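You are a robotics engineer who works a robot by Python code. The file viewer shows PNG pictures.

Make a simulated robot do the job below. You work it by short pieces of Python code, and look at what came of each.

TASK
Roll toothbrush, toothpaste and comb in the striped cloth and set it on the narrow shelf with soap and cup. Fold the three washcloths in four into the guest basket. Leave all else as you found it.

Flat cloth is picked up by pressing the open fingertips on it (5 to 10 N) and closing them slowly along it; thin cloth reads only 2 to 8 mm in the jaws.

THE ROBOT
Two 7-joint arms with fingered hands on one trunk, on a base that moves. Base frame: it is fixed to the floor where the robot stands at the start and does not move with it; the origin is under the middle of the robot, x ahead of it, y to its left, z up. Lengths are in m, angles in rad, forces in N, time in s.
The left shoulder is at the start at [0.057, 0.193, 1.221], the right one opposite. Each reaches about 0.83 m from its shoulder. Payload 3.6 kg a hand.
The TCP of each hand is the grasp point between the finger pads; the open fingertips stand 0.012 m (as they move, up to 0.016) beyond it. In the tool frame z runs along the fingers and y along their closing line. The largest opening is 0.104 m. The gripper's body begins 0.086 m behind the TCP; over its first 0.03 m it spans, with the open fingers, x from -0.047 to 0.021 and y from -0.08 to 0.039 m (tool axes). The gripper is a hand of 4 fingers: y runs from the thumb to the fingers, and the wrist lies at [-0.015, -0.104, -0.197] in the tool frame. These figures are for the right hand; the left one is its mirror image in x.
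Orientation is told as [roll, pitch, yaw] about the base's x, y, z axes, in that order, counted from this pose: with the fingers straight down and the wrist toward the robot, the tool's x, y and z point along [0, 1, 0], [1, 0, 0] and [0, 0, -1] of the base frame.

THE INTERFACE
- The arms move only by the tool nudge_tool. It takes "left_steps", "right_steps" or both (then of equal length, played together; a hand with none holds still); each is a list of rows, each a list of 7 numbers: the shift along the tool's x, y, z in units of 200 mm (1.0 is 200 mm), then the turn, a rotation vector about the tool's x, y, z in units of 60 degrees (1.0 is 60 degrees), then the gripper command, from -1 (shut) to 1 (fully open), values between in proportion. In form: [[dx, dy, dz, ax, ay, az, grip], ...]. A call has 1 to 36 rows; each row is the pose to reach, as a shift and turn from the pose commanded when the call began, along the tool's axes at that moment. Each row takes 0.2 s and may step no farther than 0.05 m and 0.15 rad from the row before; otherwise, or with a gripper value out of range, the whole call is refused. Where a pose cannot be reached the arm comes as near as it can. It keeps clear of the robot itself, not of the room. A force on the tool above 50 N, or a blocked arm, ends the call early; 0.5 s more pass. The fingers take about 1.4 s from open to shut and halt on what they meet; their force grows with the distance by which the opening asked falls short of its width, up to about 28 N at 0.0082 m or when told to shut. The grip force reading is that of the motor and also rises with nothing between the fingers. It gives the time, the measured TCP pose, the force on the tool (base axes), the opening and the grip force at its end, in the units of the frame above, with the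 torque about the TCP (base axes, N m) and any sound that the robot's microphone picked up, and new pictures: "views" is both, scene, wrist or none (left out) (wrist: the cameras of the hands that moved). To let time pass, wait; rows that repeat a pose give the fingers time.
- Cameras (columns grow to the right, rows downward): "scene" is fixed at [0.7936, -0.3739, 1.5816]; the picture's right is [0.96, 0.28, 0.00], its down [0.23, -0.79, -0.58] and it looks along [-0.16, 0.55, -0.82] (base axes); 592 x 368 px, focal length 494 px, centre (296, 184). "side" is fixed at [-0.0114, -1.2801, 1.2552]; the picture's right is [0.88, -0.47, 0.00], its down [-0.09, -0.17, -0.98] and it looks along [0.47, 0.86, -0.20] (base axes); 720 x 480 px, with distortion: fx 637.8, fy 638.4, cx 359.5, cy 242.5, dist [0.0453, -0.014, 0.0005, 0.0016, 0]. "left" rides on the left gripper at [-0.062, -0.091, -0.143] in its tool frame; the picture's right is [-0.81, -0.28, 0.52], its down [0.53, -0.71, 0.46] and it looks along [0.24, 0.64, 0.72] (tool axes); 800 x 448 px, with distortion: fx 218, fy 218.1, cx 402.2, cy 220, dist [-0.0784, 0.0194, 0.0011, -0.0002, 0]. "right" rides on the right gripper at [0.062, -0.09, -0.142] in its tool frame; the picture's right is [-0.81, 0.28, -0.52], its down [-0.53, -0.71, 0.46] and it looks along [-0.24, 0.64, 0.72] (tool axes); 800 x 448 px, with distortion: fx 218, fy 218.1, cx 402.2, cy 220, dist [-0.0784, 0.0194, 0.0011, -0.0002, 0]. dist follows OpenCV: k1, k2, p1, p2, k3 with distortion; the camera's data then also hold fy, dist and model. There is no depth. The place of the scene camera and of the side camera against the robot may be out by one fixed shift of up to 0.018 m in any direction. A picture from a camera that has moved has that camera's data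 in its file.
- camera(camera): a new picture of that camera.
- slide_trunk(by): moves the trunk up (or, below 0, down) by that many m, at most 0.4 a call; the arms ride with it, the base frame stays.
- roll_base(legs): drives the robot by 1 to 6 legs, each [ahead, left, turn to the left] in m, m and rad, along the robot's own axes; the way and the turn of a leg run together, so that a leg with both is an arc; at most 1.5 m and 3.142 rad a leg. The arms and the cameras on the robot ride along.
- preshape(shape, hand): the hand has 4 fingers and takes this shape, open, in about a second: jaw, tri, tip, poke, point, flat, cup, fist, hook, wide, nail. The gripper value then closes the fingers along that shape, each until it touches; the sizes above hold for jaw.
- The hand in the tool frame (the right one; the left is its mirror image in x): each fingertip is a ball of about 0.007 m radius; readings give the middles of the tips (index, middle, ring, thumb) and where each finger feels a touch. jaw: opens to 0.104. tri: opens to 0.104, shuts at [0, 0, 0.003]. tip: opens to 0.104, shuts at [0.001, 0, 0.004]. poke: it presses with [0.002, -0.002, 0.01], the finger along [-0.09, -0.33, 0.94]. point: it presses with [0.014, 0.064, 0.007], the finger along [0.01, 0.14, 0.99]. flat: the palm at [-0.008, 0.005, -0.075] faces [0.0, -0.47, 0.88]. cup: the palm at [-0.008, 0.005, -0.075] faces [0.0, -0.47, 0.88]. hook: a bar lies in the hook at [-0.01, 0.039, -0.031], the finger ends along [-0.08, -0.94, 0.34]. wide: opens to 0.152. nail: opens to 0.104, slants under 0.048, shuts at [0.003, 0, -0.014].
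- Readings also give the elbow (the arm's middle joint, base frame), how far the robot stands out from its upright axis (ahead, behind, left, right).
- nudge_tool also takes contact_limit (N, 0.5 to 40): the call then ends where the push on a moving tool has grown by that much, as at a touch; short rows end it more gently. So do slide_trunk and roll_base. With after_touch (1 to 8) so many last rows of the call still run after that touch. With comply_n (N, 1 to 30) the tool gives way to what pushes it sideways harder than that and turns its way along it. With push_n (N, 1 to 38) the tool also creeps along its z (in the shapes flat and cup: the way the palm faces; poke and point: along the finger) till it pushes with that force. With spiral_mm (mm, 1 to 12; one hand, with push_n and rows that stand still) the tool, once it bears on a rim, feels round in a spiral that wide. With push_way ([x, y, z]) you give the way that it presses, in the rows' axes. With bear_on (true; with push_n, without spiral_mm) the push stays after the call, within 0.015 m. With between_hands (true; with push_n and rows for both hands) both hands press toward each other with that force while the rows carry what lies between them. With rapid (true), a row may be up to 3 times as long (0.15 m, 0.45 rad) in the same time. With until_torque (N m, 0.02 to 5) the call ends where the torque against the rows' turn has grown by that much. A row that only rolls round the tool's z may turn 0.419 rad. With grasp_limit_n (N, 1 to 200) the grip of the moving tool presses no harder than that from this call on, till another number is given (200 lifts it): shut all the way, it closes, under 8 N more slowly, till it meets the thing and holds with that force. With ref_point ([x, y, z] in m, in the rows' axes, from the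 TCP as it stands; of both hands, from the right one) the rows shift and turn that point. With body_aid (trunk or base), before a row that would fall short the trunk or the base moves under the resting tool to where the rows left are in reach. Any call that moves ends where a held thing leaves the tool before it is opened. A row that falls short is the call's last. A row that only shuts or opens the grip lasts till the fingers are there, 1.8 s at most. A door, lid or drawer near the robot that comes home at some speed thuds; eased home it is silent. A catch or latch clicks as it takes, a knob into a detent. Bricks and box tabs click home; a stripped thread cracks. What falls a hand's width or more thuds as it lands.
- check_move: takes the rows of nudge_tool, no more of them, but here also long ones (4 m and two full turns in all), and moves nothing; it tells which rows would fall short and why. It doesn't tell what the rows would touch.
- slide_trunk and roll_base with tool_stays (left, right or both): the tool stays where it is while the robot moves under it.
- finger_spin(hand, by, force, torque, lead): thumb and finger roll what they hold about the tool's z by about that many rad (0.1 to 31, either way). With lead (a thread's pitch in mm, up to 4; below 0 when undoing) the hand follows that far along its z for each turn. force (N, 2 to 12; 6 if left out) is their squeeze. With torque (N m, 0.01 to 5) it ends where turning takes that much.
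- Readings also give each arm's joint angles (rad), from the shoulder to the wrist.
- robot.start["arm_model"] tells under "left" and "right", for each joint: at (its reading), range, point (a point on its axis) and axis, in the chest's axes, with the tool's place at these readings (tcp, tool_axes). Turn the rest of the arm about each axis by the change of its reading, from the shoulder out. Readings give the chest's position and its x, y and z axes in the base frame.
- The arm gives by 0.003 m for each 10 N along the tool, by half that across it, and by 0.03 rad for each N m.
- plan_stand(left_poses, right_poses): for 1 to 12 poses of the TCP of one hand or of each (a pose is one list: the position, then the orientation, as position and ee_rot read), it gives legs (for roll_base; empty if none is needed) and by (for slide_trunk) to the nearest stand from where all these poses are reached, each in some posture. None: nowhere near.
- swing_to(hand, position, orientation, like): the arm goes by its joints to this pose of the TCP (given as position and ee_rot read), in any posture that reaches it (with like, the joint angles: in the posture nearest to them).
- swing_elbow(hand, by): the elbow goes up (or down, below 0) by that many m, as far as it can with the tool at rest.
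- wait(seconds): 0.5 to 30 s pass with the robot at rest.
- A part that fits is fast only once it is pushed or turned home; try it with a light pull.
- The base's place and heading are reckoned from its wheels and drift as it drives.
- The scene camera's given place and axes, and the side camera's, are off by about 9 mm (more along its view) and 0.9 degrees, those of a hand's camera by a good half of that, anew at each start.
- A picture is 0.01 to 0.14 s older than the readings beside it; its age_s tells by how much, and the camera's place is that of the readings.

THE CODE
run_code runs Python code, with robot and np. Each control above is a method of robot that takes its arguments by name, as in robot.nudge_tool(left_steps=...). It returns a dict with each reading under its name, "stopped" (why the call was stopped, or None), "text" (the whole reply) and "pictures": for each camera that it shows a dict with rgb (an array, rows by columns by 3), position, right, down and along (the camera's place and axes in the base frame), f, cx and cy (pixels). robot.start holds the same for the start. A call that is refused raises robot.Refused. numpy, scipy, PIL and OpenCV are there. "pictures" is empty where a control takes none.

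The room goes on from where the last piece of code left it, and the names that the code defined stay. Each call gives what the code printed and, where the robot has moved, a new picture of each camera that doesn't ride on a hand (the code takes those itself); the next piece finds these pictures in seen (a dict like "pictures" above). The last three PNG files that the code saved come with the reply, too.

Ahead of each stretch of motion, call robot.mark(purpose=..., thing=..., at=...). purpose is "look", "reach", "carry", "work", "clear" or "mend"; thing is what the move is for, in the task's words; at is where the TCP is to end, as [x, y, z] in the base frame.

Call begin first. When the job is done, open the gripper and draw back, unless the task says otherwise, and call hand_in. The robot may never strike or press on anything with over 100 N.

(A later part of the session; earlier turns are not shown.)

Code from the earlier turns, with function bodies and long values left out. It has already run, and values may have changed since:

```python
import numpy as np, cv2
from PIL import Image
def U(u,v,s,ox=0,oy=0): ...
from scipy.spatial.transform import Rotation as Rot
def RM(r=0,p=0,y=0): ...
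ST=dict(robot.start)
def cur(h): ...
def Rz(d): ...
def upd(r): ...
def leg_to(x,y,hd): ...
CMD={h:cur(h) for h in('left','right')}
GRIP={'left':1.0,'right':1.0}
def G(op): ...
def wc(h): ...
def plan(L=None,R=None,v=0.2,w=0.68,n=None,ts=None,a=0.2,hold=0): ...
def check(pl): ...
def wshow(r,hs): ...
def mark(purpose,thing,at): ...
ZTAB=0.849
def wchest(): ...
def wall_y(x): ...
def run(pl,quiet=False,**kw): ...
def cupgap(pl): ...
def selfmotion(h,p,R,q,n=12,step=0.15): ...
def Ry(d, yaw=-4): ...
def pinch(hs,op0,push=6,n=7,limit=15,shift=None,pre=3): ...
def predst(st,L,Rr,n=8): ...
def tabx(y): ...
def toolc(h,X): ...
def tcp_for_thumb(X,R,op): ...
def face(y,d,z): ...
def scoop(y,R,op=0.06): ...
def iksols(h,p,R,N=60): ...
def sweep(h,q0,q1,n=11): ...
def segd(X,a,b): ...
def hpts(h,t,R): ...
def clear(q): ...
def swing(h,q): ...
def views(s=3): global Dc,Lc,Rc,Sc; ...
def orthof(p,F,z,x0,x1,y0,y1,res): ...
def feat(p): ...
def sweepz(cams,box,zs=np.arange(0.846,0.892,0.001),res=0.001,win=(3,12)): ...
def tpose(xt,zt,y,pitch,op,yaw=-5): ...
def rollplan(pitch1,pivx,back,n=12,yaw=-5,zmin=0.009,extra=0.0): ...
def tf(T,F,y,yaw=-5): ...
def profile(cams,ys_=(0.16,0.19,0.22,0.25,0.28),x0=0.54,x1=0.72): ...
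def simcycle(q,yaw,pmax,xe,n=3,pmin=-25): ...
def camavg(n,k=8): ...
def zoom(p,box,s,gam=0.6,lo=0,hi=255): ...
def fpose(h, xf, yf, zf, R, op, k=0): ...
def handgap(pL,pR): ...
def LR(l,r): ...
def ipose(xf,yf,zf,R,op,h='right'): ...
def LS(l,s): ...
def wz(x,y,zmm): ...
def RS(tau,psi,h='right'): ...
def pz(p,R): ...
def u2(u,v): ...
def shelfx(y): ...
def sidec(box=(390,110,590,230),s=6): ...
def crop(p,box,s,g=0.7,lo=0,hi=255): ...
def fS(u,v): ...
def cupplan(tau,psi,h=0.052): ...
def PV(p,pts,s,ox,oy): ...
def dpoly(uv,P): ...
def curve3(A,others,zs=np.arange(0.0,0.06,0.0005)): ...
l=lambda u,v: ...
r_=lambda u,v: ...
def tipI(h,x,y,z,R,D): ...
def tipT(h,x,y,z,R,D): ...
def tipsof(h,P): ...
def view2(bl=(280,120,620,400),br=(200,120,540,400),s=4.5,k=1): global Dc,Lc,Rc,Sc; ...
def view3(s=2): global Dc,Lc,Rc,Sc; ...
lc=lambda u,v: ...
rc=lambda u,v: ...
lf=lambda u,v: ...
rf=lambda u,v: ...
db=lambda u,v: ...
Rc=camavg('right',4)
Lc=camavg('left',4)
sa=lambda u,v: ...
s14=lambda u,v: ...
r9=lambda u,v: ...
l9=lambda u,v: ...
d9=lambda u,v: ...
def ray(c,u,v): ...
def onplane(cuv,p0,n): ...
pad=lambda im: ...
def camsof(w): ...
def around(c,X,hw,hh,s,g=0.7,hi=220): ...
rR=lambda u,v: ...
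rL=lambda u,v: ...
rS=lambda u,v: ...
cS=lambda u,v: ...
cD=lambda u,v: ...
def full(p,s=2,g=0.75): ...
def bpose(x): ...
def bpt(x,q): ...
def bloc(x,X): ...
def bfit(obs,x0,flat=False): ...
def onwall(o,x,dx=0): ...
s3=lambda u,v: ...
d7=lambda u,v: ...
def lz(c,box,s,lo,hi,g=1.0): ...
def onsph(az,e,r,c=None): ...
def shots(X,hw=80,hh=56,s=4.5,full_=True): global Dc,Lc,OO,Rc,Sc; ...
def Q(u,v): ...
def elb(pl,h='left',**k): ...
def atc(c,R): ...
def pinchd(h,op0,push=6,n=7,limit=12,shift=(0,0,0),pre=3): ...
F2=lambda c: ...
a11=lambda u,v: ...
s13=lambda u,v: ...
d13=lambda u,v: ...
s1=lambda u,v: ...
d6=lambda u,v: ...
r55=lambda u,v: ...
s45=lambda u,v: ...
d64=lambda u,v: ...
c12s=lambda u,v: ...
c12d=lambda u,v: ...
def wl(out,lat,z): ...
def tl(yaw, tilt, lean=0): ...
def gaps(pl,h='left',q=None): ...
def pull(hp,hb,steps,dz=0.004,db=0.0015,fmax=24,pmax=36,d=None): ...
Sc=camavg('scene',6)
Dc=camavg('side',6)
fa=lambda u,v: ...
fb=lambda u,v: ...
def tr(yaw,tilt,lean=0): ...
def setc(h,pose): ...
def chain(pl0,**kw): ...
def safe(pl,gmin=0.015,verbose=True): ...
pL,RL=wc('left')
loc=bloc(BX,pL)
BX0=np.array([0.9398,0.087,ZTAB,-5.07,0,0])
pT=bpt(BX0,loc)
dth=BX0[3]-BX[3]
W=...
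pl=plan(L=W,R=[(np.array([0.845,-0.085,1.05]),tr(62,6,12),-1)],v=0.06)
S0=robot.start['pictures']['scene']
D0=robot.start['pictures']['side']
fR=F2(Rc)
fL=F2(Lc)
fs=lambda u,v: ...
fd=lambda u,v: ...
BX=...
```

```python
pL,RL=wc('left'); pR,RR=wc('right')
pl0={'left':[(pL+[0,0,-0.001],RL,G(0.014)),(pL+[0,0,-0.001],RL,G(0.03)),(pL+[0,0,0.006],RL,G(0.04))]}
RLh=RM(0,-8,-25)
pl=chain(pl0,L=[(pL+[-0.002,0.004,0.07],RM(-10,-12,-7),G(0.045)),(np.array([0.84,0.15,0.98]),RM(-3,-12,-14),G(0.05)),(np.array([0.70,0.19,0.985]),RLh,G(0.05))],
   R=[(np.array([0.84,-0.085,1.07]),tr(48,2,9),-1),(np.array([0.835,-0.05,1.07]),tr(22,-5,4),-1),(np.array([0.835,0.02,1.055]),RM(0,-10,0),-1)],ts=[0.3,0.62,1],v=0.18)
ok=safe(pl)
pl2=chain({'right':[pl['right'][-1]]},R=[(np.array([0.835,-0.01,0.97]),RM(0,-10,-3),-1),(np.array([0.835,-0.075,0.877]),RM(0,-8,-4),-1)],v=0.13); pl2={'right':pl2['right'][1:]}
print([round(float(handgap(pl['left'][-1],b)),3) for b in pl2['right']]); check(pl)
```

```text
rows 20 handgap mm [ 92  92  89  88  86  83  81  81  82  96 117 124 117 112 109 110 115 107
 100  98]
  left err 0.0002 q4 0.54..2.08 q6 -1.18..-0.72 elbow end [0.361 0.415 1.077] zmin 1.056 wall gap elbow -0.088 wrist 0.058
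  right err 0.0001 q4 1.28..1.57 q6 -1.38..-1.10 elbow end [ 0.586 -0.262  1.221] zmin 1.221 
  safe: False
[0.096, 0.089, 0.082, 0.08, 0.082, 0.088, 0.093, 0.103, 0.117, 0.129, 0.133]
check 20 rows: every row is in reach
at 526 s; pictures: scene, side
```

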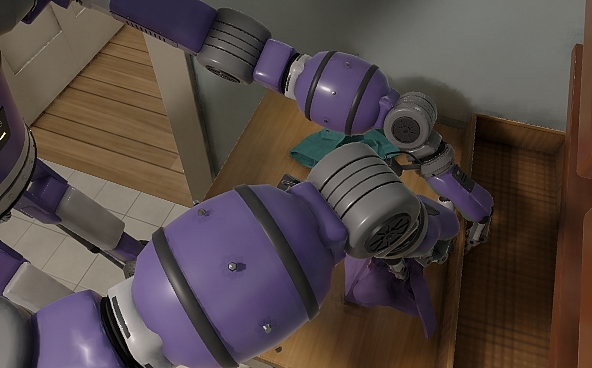

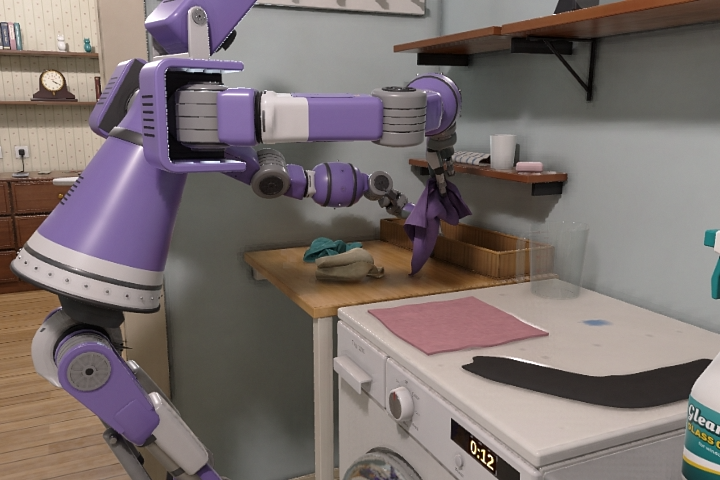

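```python
mark('clear','guest basket',[0.70,0.19,0.985])
r=upd(robot.swing_elbow(hand='left',by=-0.022)); CMD['left']=cur('left'); wshow(r,['left'])
pL,RL=wc('left')
pl0={'left':[(pL+[0,0,-0.001],RL,G(0.014)),(pL+[0,0,-0.001],RL,G(0.03)),(pL+[0,0,0.006],RL,G(0.04))]}
RLh=RM(0,-12,-20)
pl=chain(pl0,L=[(pL+[-0.002,0.004,0.07],RM(-10,-12,-7),G(0.045)),(np.array([0.84,0.14,0.975]),RM(-3,-14,-12),G(0.05)),(np.array([0.71,0.18,0.975]),RLh,G(0.05))],
   R=[(np.array([0.84,-0.085,1.07]),tr(48,2,9),-1),(np.array([0.835,-0.05,1.07]),tr(22,-5,4),-1),(np.array([0.835,0.02,1.055]),RM(0,-10,0),-1)],ts=[0.3,0.62,1],v=0.18)
ok=safe(pl); gaps(pl);
```

```text
t 526.7 stopped: None
  l [0.9346 0.0789 0.8715] rpy [-16.   -8.5  -9.4] F [0.3, 0.2, -1.8] op 0.0001 gf 27.7 elb [0.529 0.179 1.077] q [ 1.4   0.05 -0.34  0.57  0.72 -0.78 -0.18]
  | left_touch: [[-0.0069, 0.0037, 0.0031], [0.0089, 0.0011, 0.0027], [0.0302, 0.0012, 0.0053], [-0.0009, -0.0014, 0.0027]]
rows 19 handgap mm [ 92  92  89  88  85  82  80  80  85 104 122 114 108 105 105 110 108 101
  99]
  left err 0.0002 q4 0.55..2.11 q6 -1.35..-0.77 elbow end [0.358 0.346 0.992] zmin 0.992 wall gap elbow -0.018 wrist 0.074
  right err 0.0002 q4 1.28..1.57 q6 -1.38..-1.10 elbow end [ 0.586 -0.262  1.221] zmin 1.221 
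  safe: False
  elb [135 135 133 132 129 125 121 118 113  97  77  56  41  27  13   0 -11 -17
 -18]
  wr  [133 133 133 134 138 143 148 152 153 145 132 119 109 101  92  85  79  75
  74]
  qmin [ 0.76  0.05 -0.41  0.55  0.47 -1.35 -0.2 ] qmax [ 1.41  0.63 -0.2   2.11  0.73 -0.77  0.16] err 0.0002
at 527 s; pictures: scene, side
```

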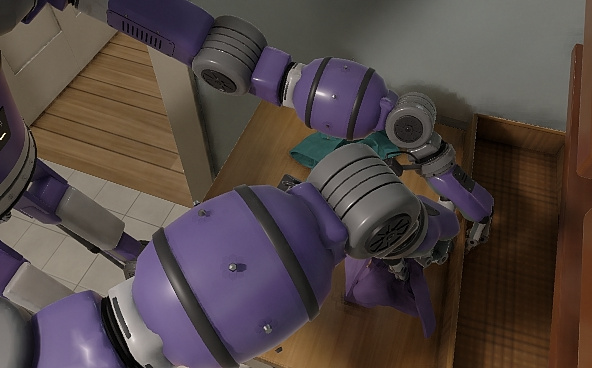

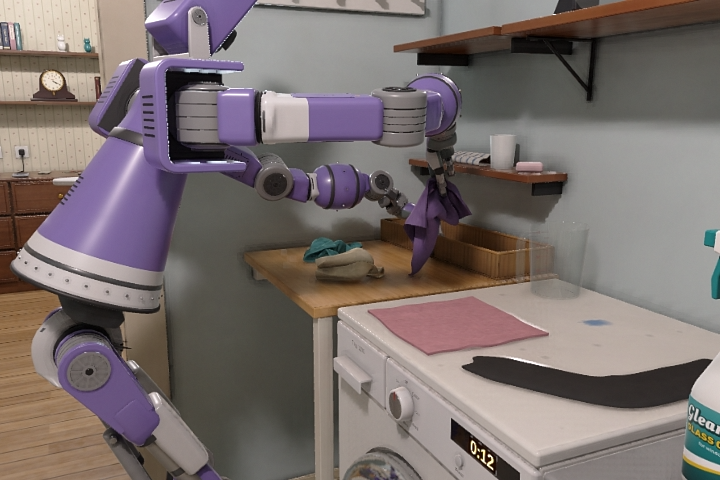

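```python
pl=chain(pl0,L=[(pL+[-0.002,0.004,0.07],RM(-10,-12,-7),G(0.045)),(np.array([0.87,0.135,0.97]),RM(-3,-12,-9),G(0.05)),(np.array([0.815,0.185,0.975]),RM(3,-10,-12),G(0.05))],
   R=[(np.array([0.84,-0.085,1.07]),tr(48,2,9),-1),(np.array([0.835,-0.055,1.07]),tr(22,-5,4),-1),(np.array([0.835,0.0,1.055]),RM(0,-10,0),-1)],ts=[0.32,0.64,1],v=0.18)
ok=safe(pl)
pl2=chain({'right':[pl['right'][-1]]},R=[(np.array([0.835,-0.022,0.97]),RM(0,-10,-3),-1),(np.array([0.835,-0.072,0.877]),RM(0,-8,-4),-1)],v=0.13); pl2={'right':pl2['right'][1:]}
hg=[round(float(handgap(pl['left'][-1],b)),3) for b in pl2['right']]; print(hg)
if ok and min(hg)>0.02:
    r=run(pl)
    shots(np.array([0.83,0.0,0.95]),hw=70,hh=52,s=5)
```

```text
rows 19 handgap mm [ 92  92  89  88  86  83  81  80  82  93 109 117 106  95  84  73  65  60
  59]
  left err 0.0002 q4 0.55..1.71 q6 -1.34..-0.77 elbow end [0.441 0.3   1.014] zmin 1.014 wall gap elbow 0.022 wrist 0.092
  right err 0.0001 q4 1.28..1.58 q6 -1.38..-1.10 elbow end [ 0.583 -0.281  1.22 ] zmin 1.220 
  safe: True
[0.055, 0.046, 0.038, 0.038, 0.043, 0.055, 0.072, 0.092, 0.109, 0.114]
t 532.0 stopped: None
  l [0.8132 0.1841 0.974 ] rpy [  3.3 -10.  -12. ] F [0.0, 0.2, 0.2] op 0.0493 gf 0.1 elb [0.44  0.304 1.017] q [ 1.06  0.49 -0.39  1.71  0.53 -1.33  0.17]
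  r [ 8.3450e-01 -9.0000e-04  1.0543e+00] rpy [ -0.1 -10.3  -0.3] F [0.5, -0.8, 0.2] op 0.0 gf 12.9 elb [ 0.584 -0.282  1.219] q [ 1.96  0.33 -1.53  1.54  0.76 -1.38  1.34]
  | left joints allow a turn about the tool's z of: [1.92, -1.222]
  | right joints allow a turn about the tool's z of: [1.396, -1.92]
at 533 s; pictures: scene, side, c.png, a.png, b.png
```

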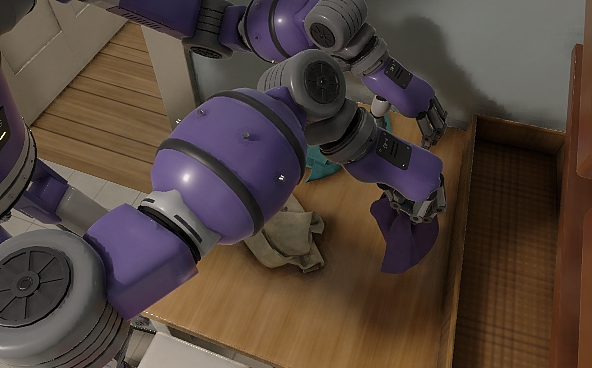

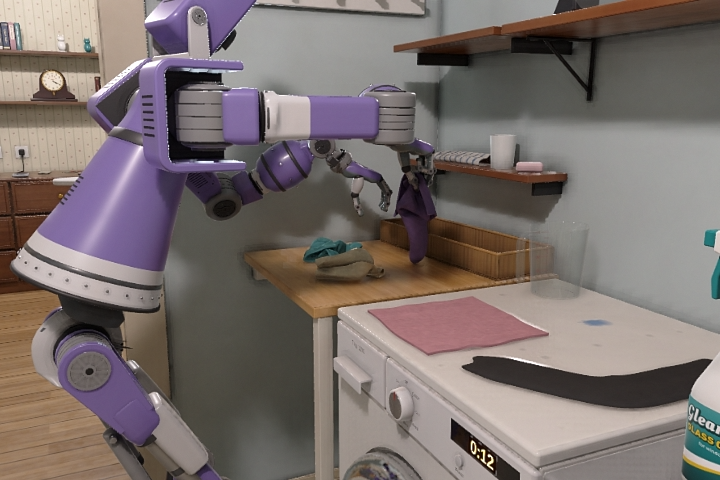

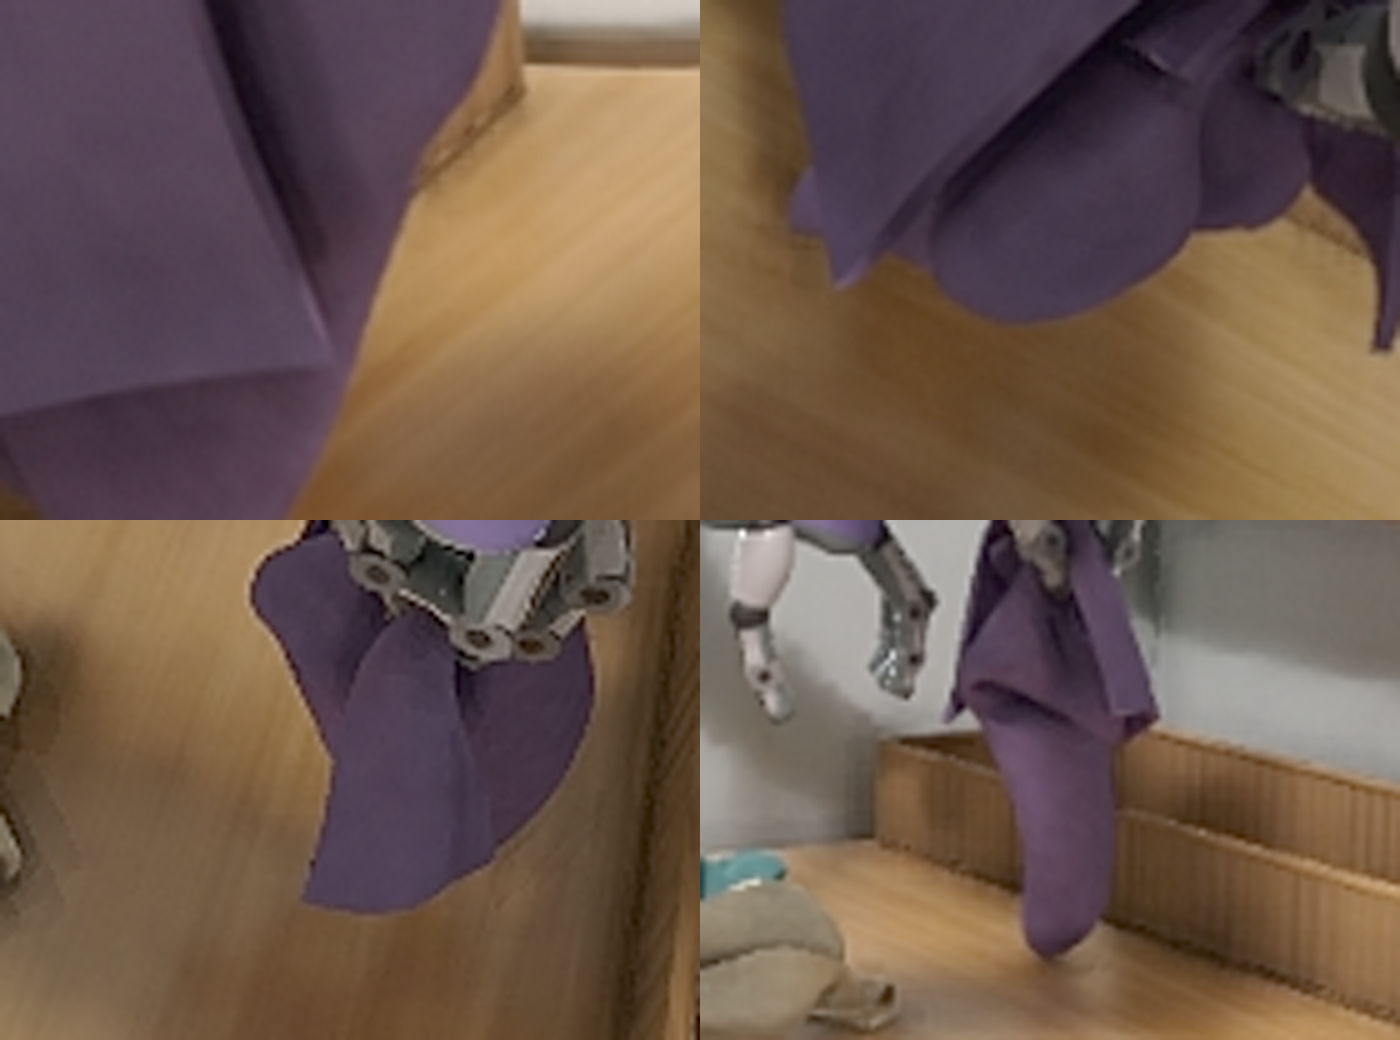

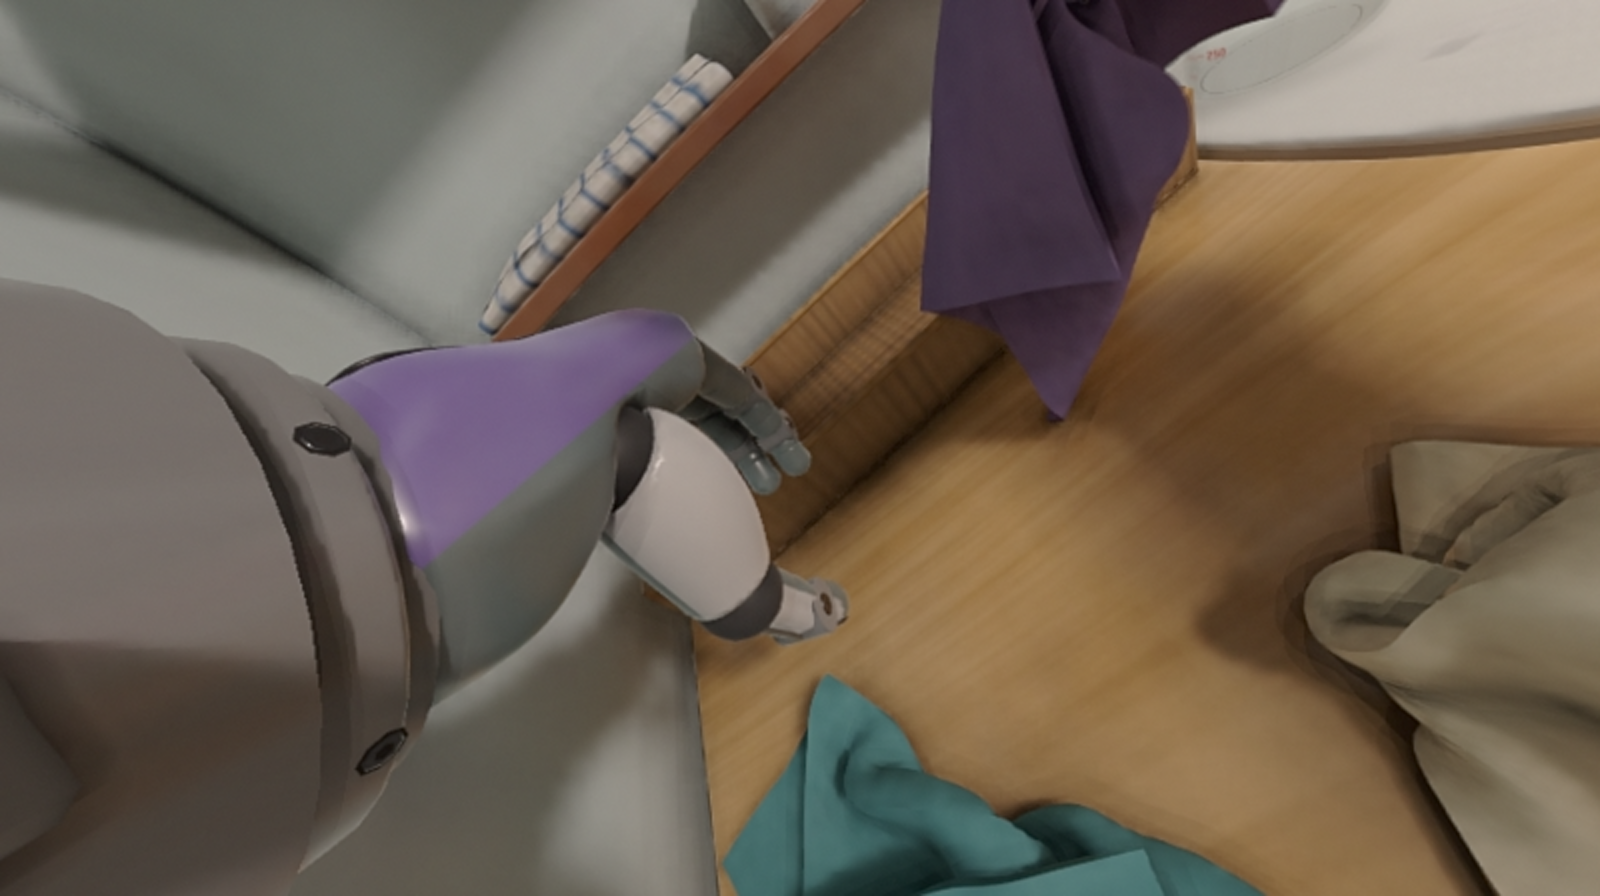

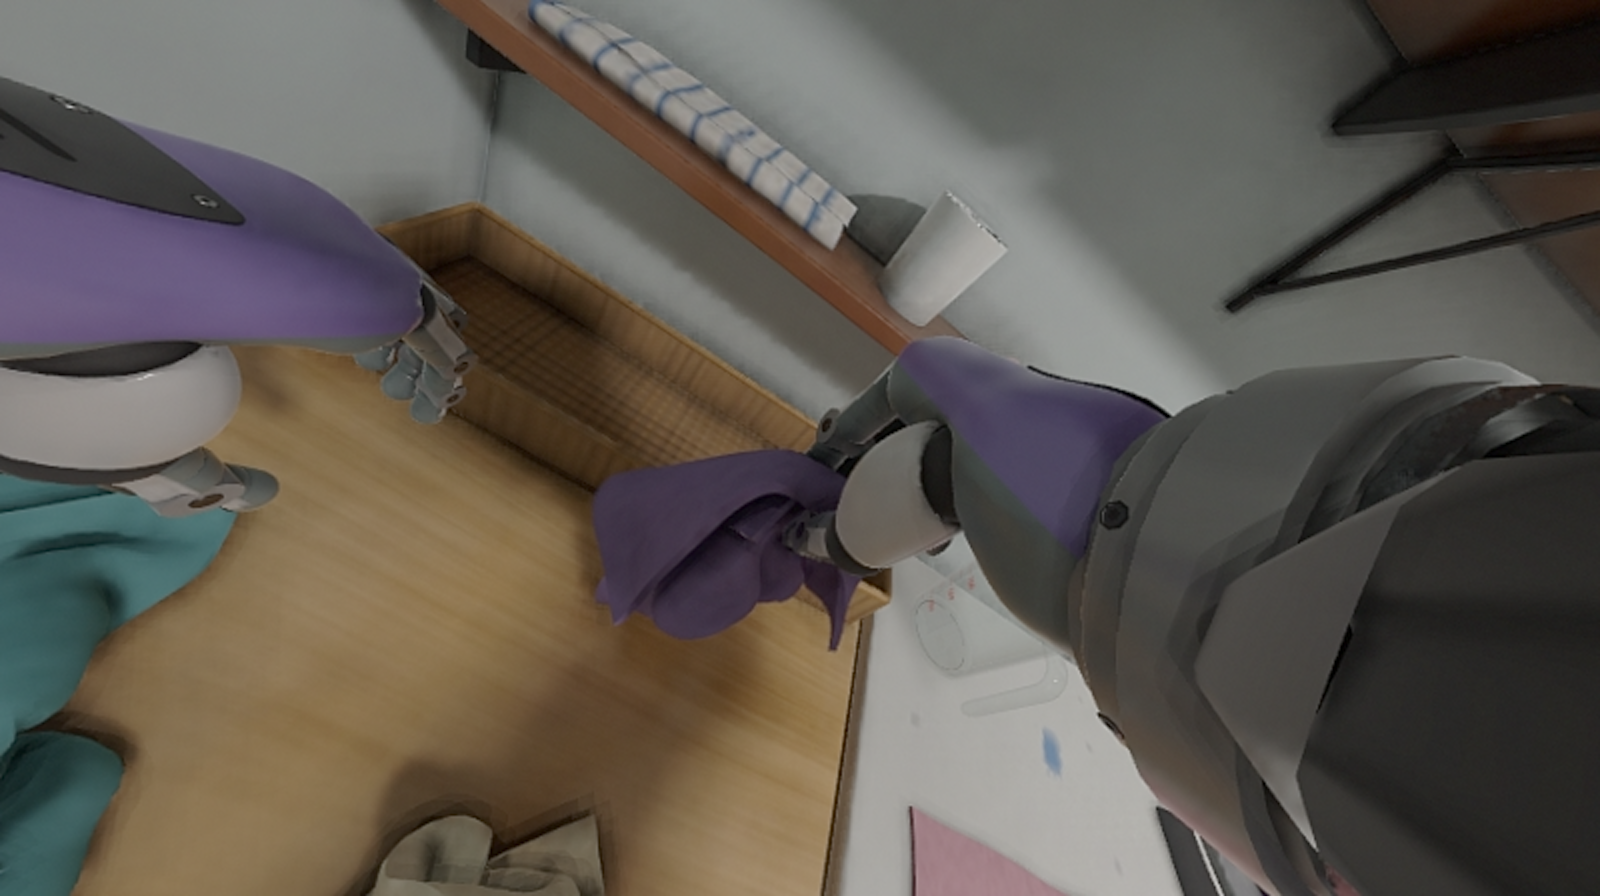

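```python
mark('carry','purple washcloth',[0.84,-0.07,0.877])
pl=plan(R=[(np.array([0.837,-0.03,1.02]),RM(8,-9,0),-1),(np.array([0.84,-0.068,0.955]),RM(12,-6,-2),-1),(np.array([0.84,-0.072,0.879]),RM(2,-4,-3),-1)],v=0.13)
if safe(pl):
    r=run(pl)
    shots(np.array([0.83,0.0,0.87]),hw=70,hh=52,s=5)
```

```text
rows 11 handgap mm [ 62  70  82  92 106 116 119 118 117 117 117]
  right err 0.0002 q4 1.43..1.63 q6 -1.36..-1.03 elbow end [ 0.56  -0.319  1.134] zmin 1.134 
  safe: True
t 535.2 stopped: None
  r [ 0.8385 -0.0732  0.8801] rpy [ 2.2 -4.1 -3.4] F [-0.4, 0.3, 2.1] op 0.0 gf 16.7 elb [ 0.56  -0.321  1.139] q [ 1.69  0.46 -1.64  1.44  0.62 -1.09  1.41]
  | right joints allow a turn about the tool's z of: [1.396, -0.698]
at 535 s; pictures: scene, side, c.png, a.png, b.png
```

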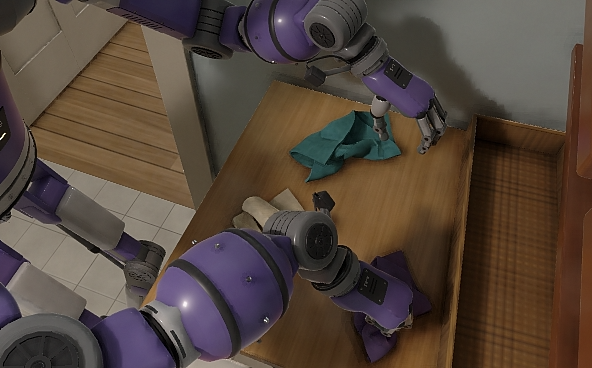

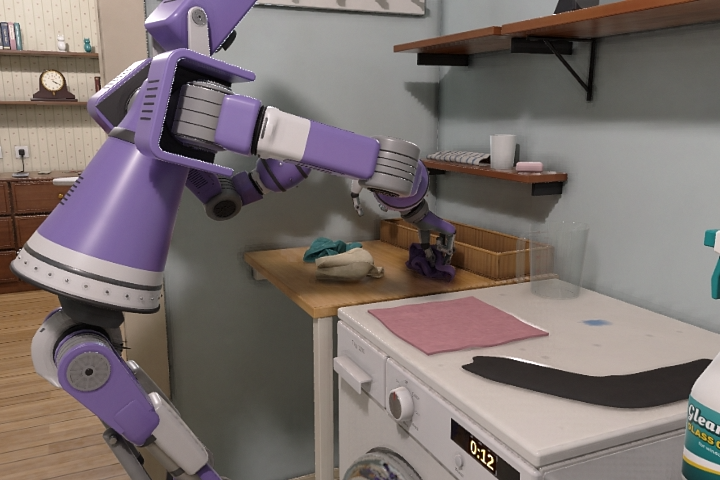

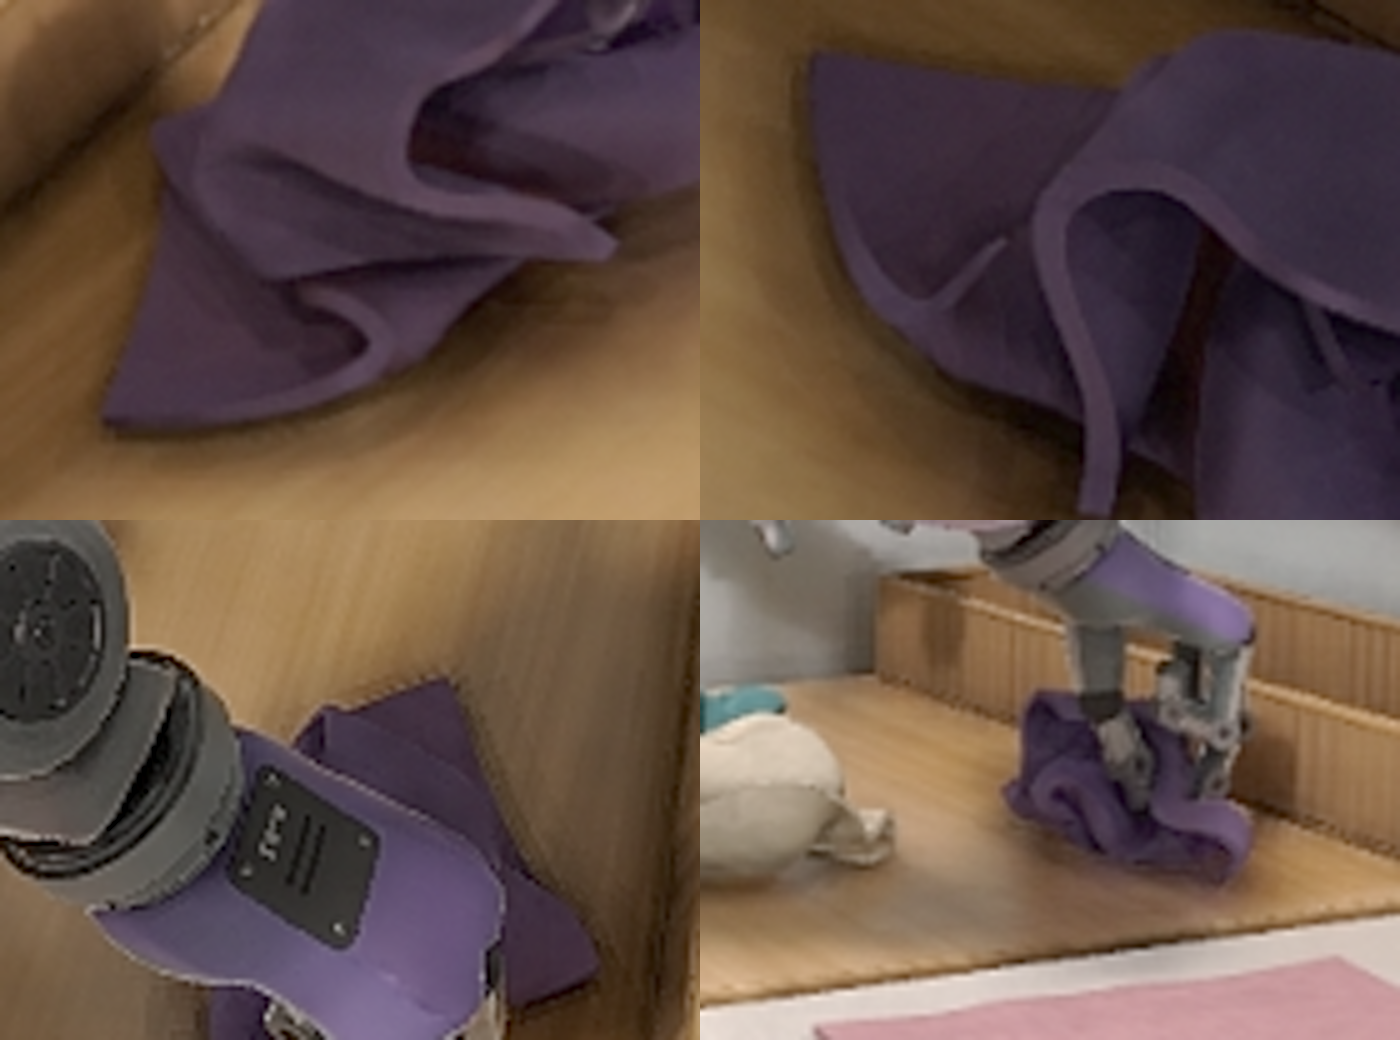

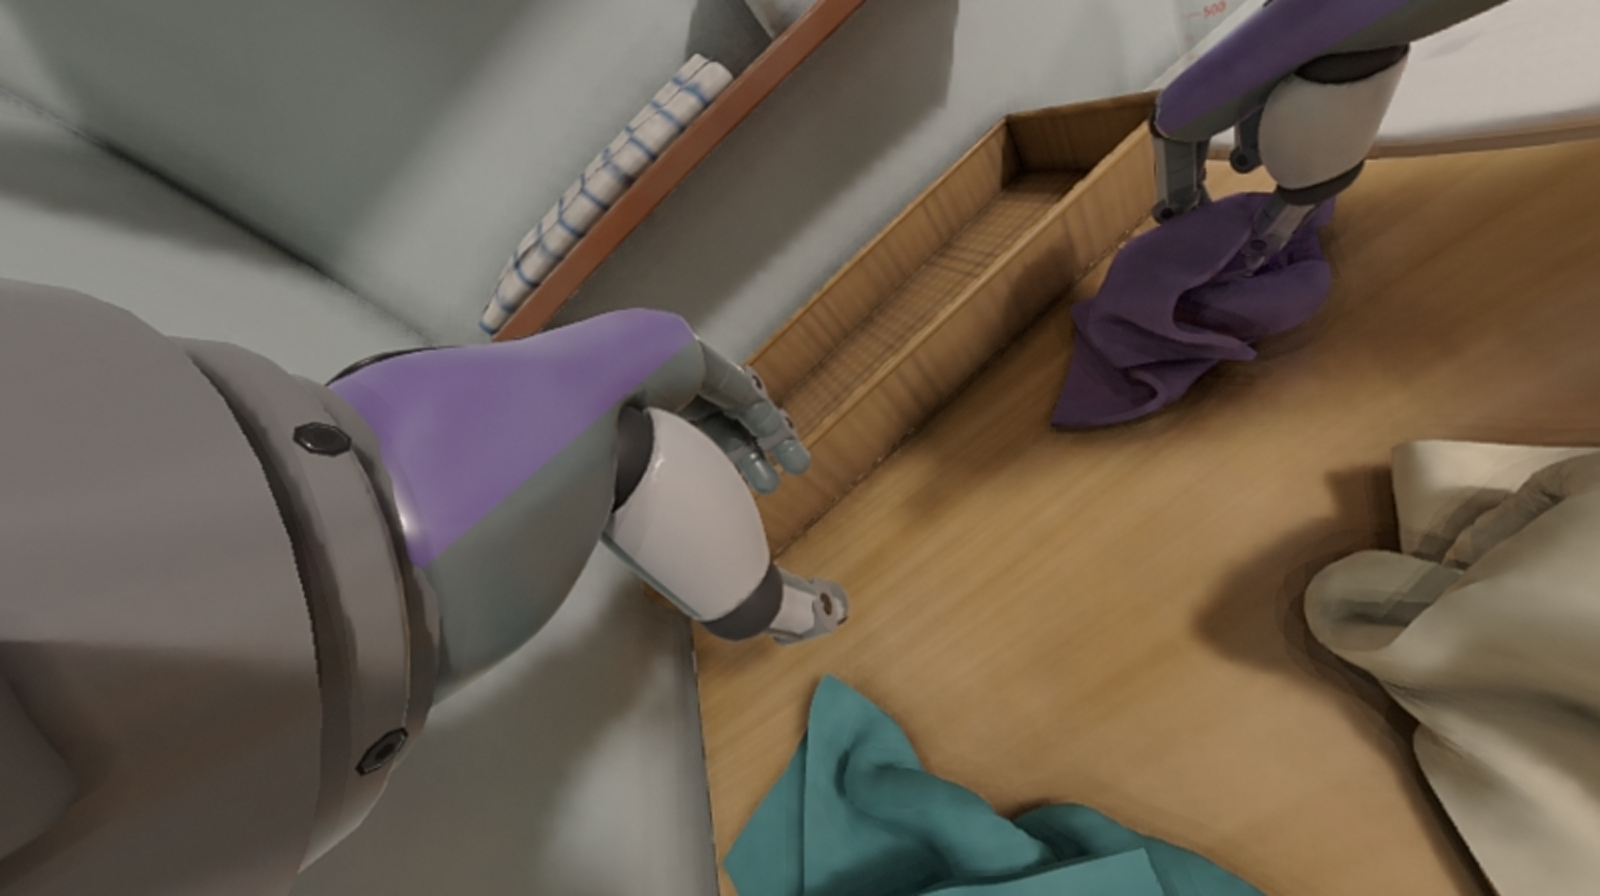

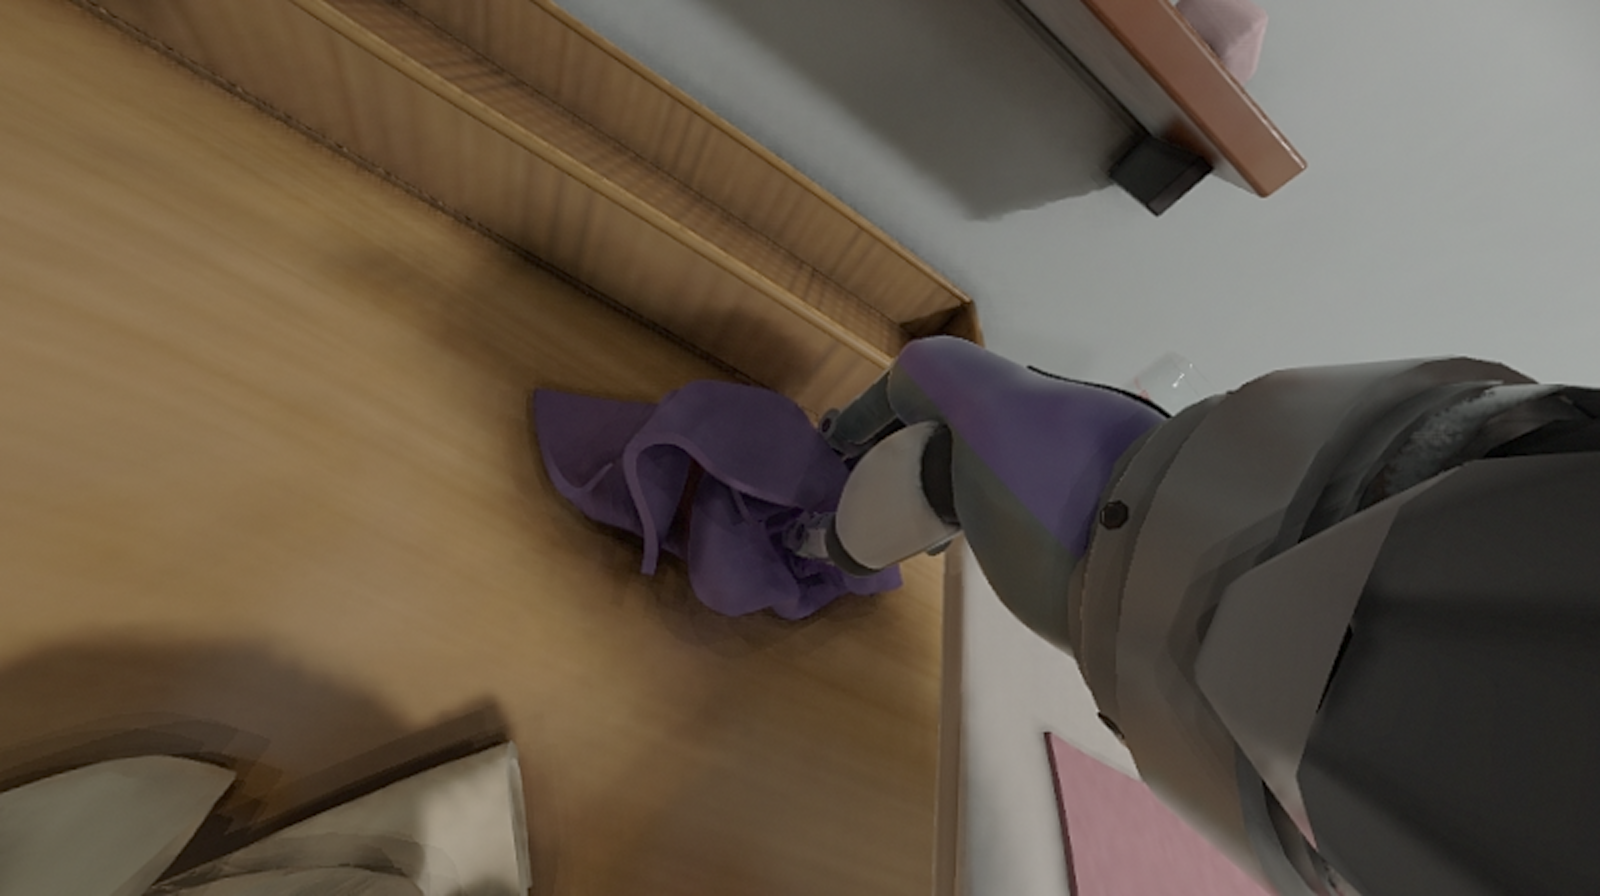

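```python
mark('clear','purple washcloth',[0.84,-0.10,0.975])
pR,RR=wc('right')
pl=chain({'right':[(pR,RR,G(0.018)),(pR+[0,0,0.002],RR,G(0.038)),(pR+[0,0,0.008],RR,G(0.055))]},R=[(pR+[0,0,0.05],RR,G(0.065)),(np.array([0.835,-0.10,0.975]),RM(0,0,8),G(0.07))],v=0.16)
r=run(pl,quiet=True)
mark('reach','cream washcloth',[0.71,0.15,0.975])
r=upd(robot.roll_base(legs=[leg_to(0.10,-0.05,0)])); CMD['left']=cur('left'); CMD['right']=cur('right'); print(ST['robot x, y, heading'],r['stopped'])
for h in('left','right'): r=upd(robot.preshape(shape='tip',hand=h)); GRIP[h]=1.0
wshow(r,['left','right'])
shots(np.array([0.67,0.05,0.87]),hw=70,hh=52,s=5)
```

```text
[0.105, -0.0454, -0.002] None
t 541.1 stopped: None
  l [0.7226 0.1468 0.975 ] rpy [  3.3 -10.  -14.9] F [-0.4, 0.3, 0.1] op 0.0913 gf 0.1 elb [0.356 0.286 1.019] q [ 1.07  0.49 -0.39  1.71  0.53 -1.33  0.17]
  r [ 0.728  -0.137   0.9731] rpy [ 0.1 -0.1  4.8] F [-0.4, 0.1, -0.4] op 0.1037 gf 0.1 elb [ 0.438 -0.383  1.19 ] q [ 1.86  0.59 -1.57  1.55  0.93 -1.13  1.03]
at 542 s; pictures: scene, side, c.png, a.png, b.png
```

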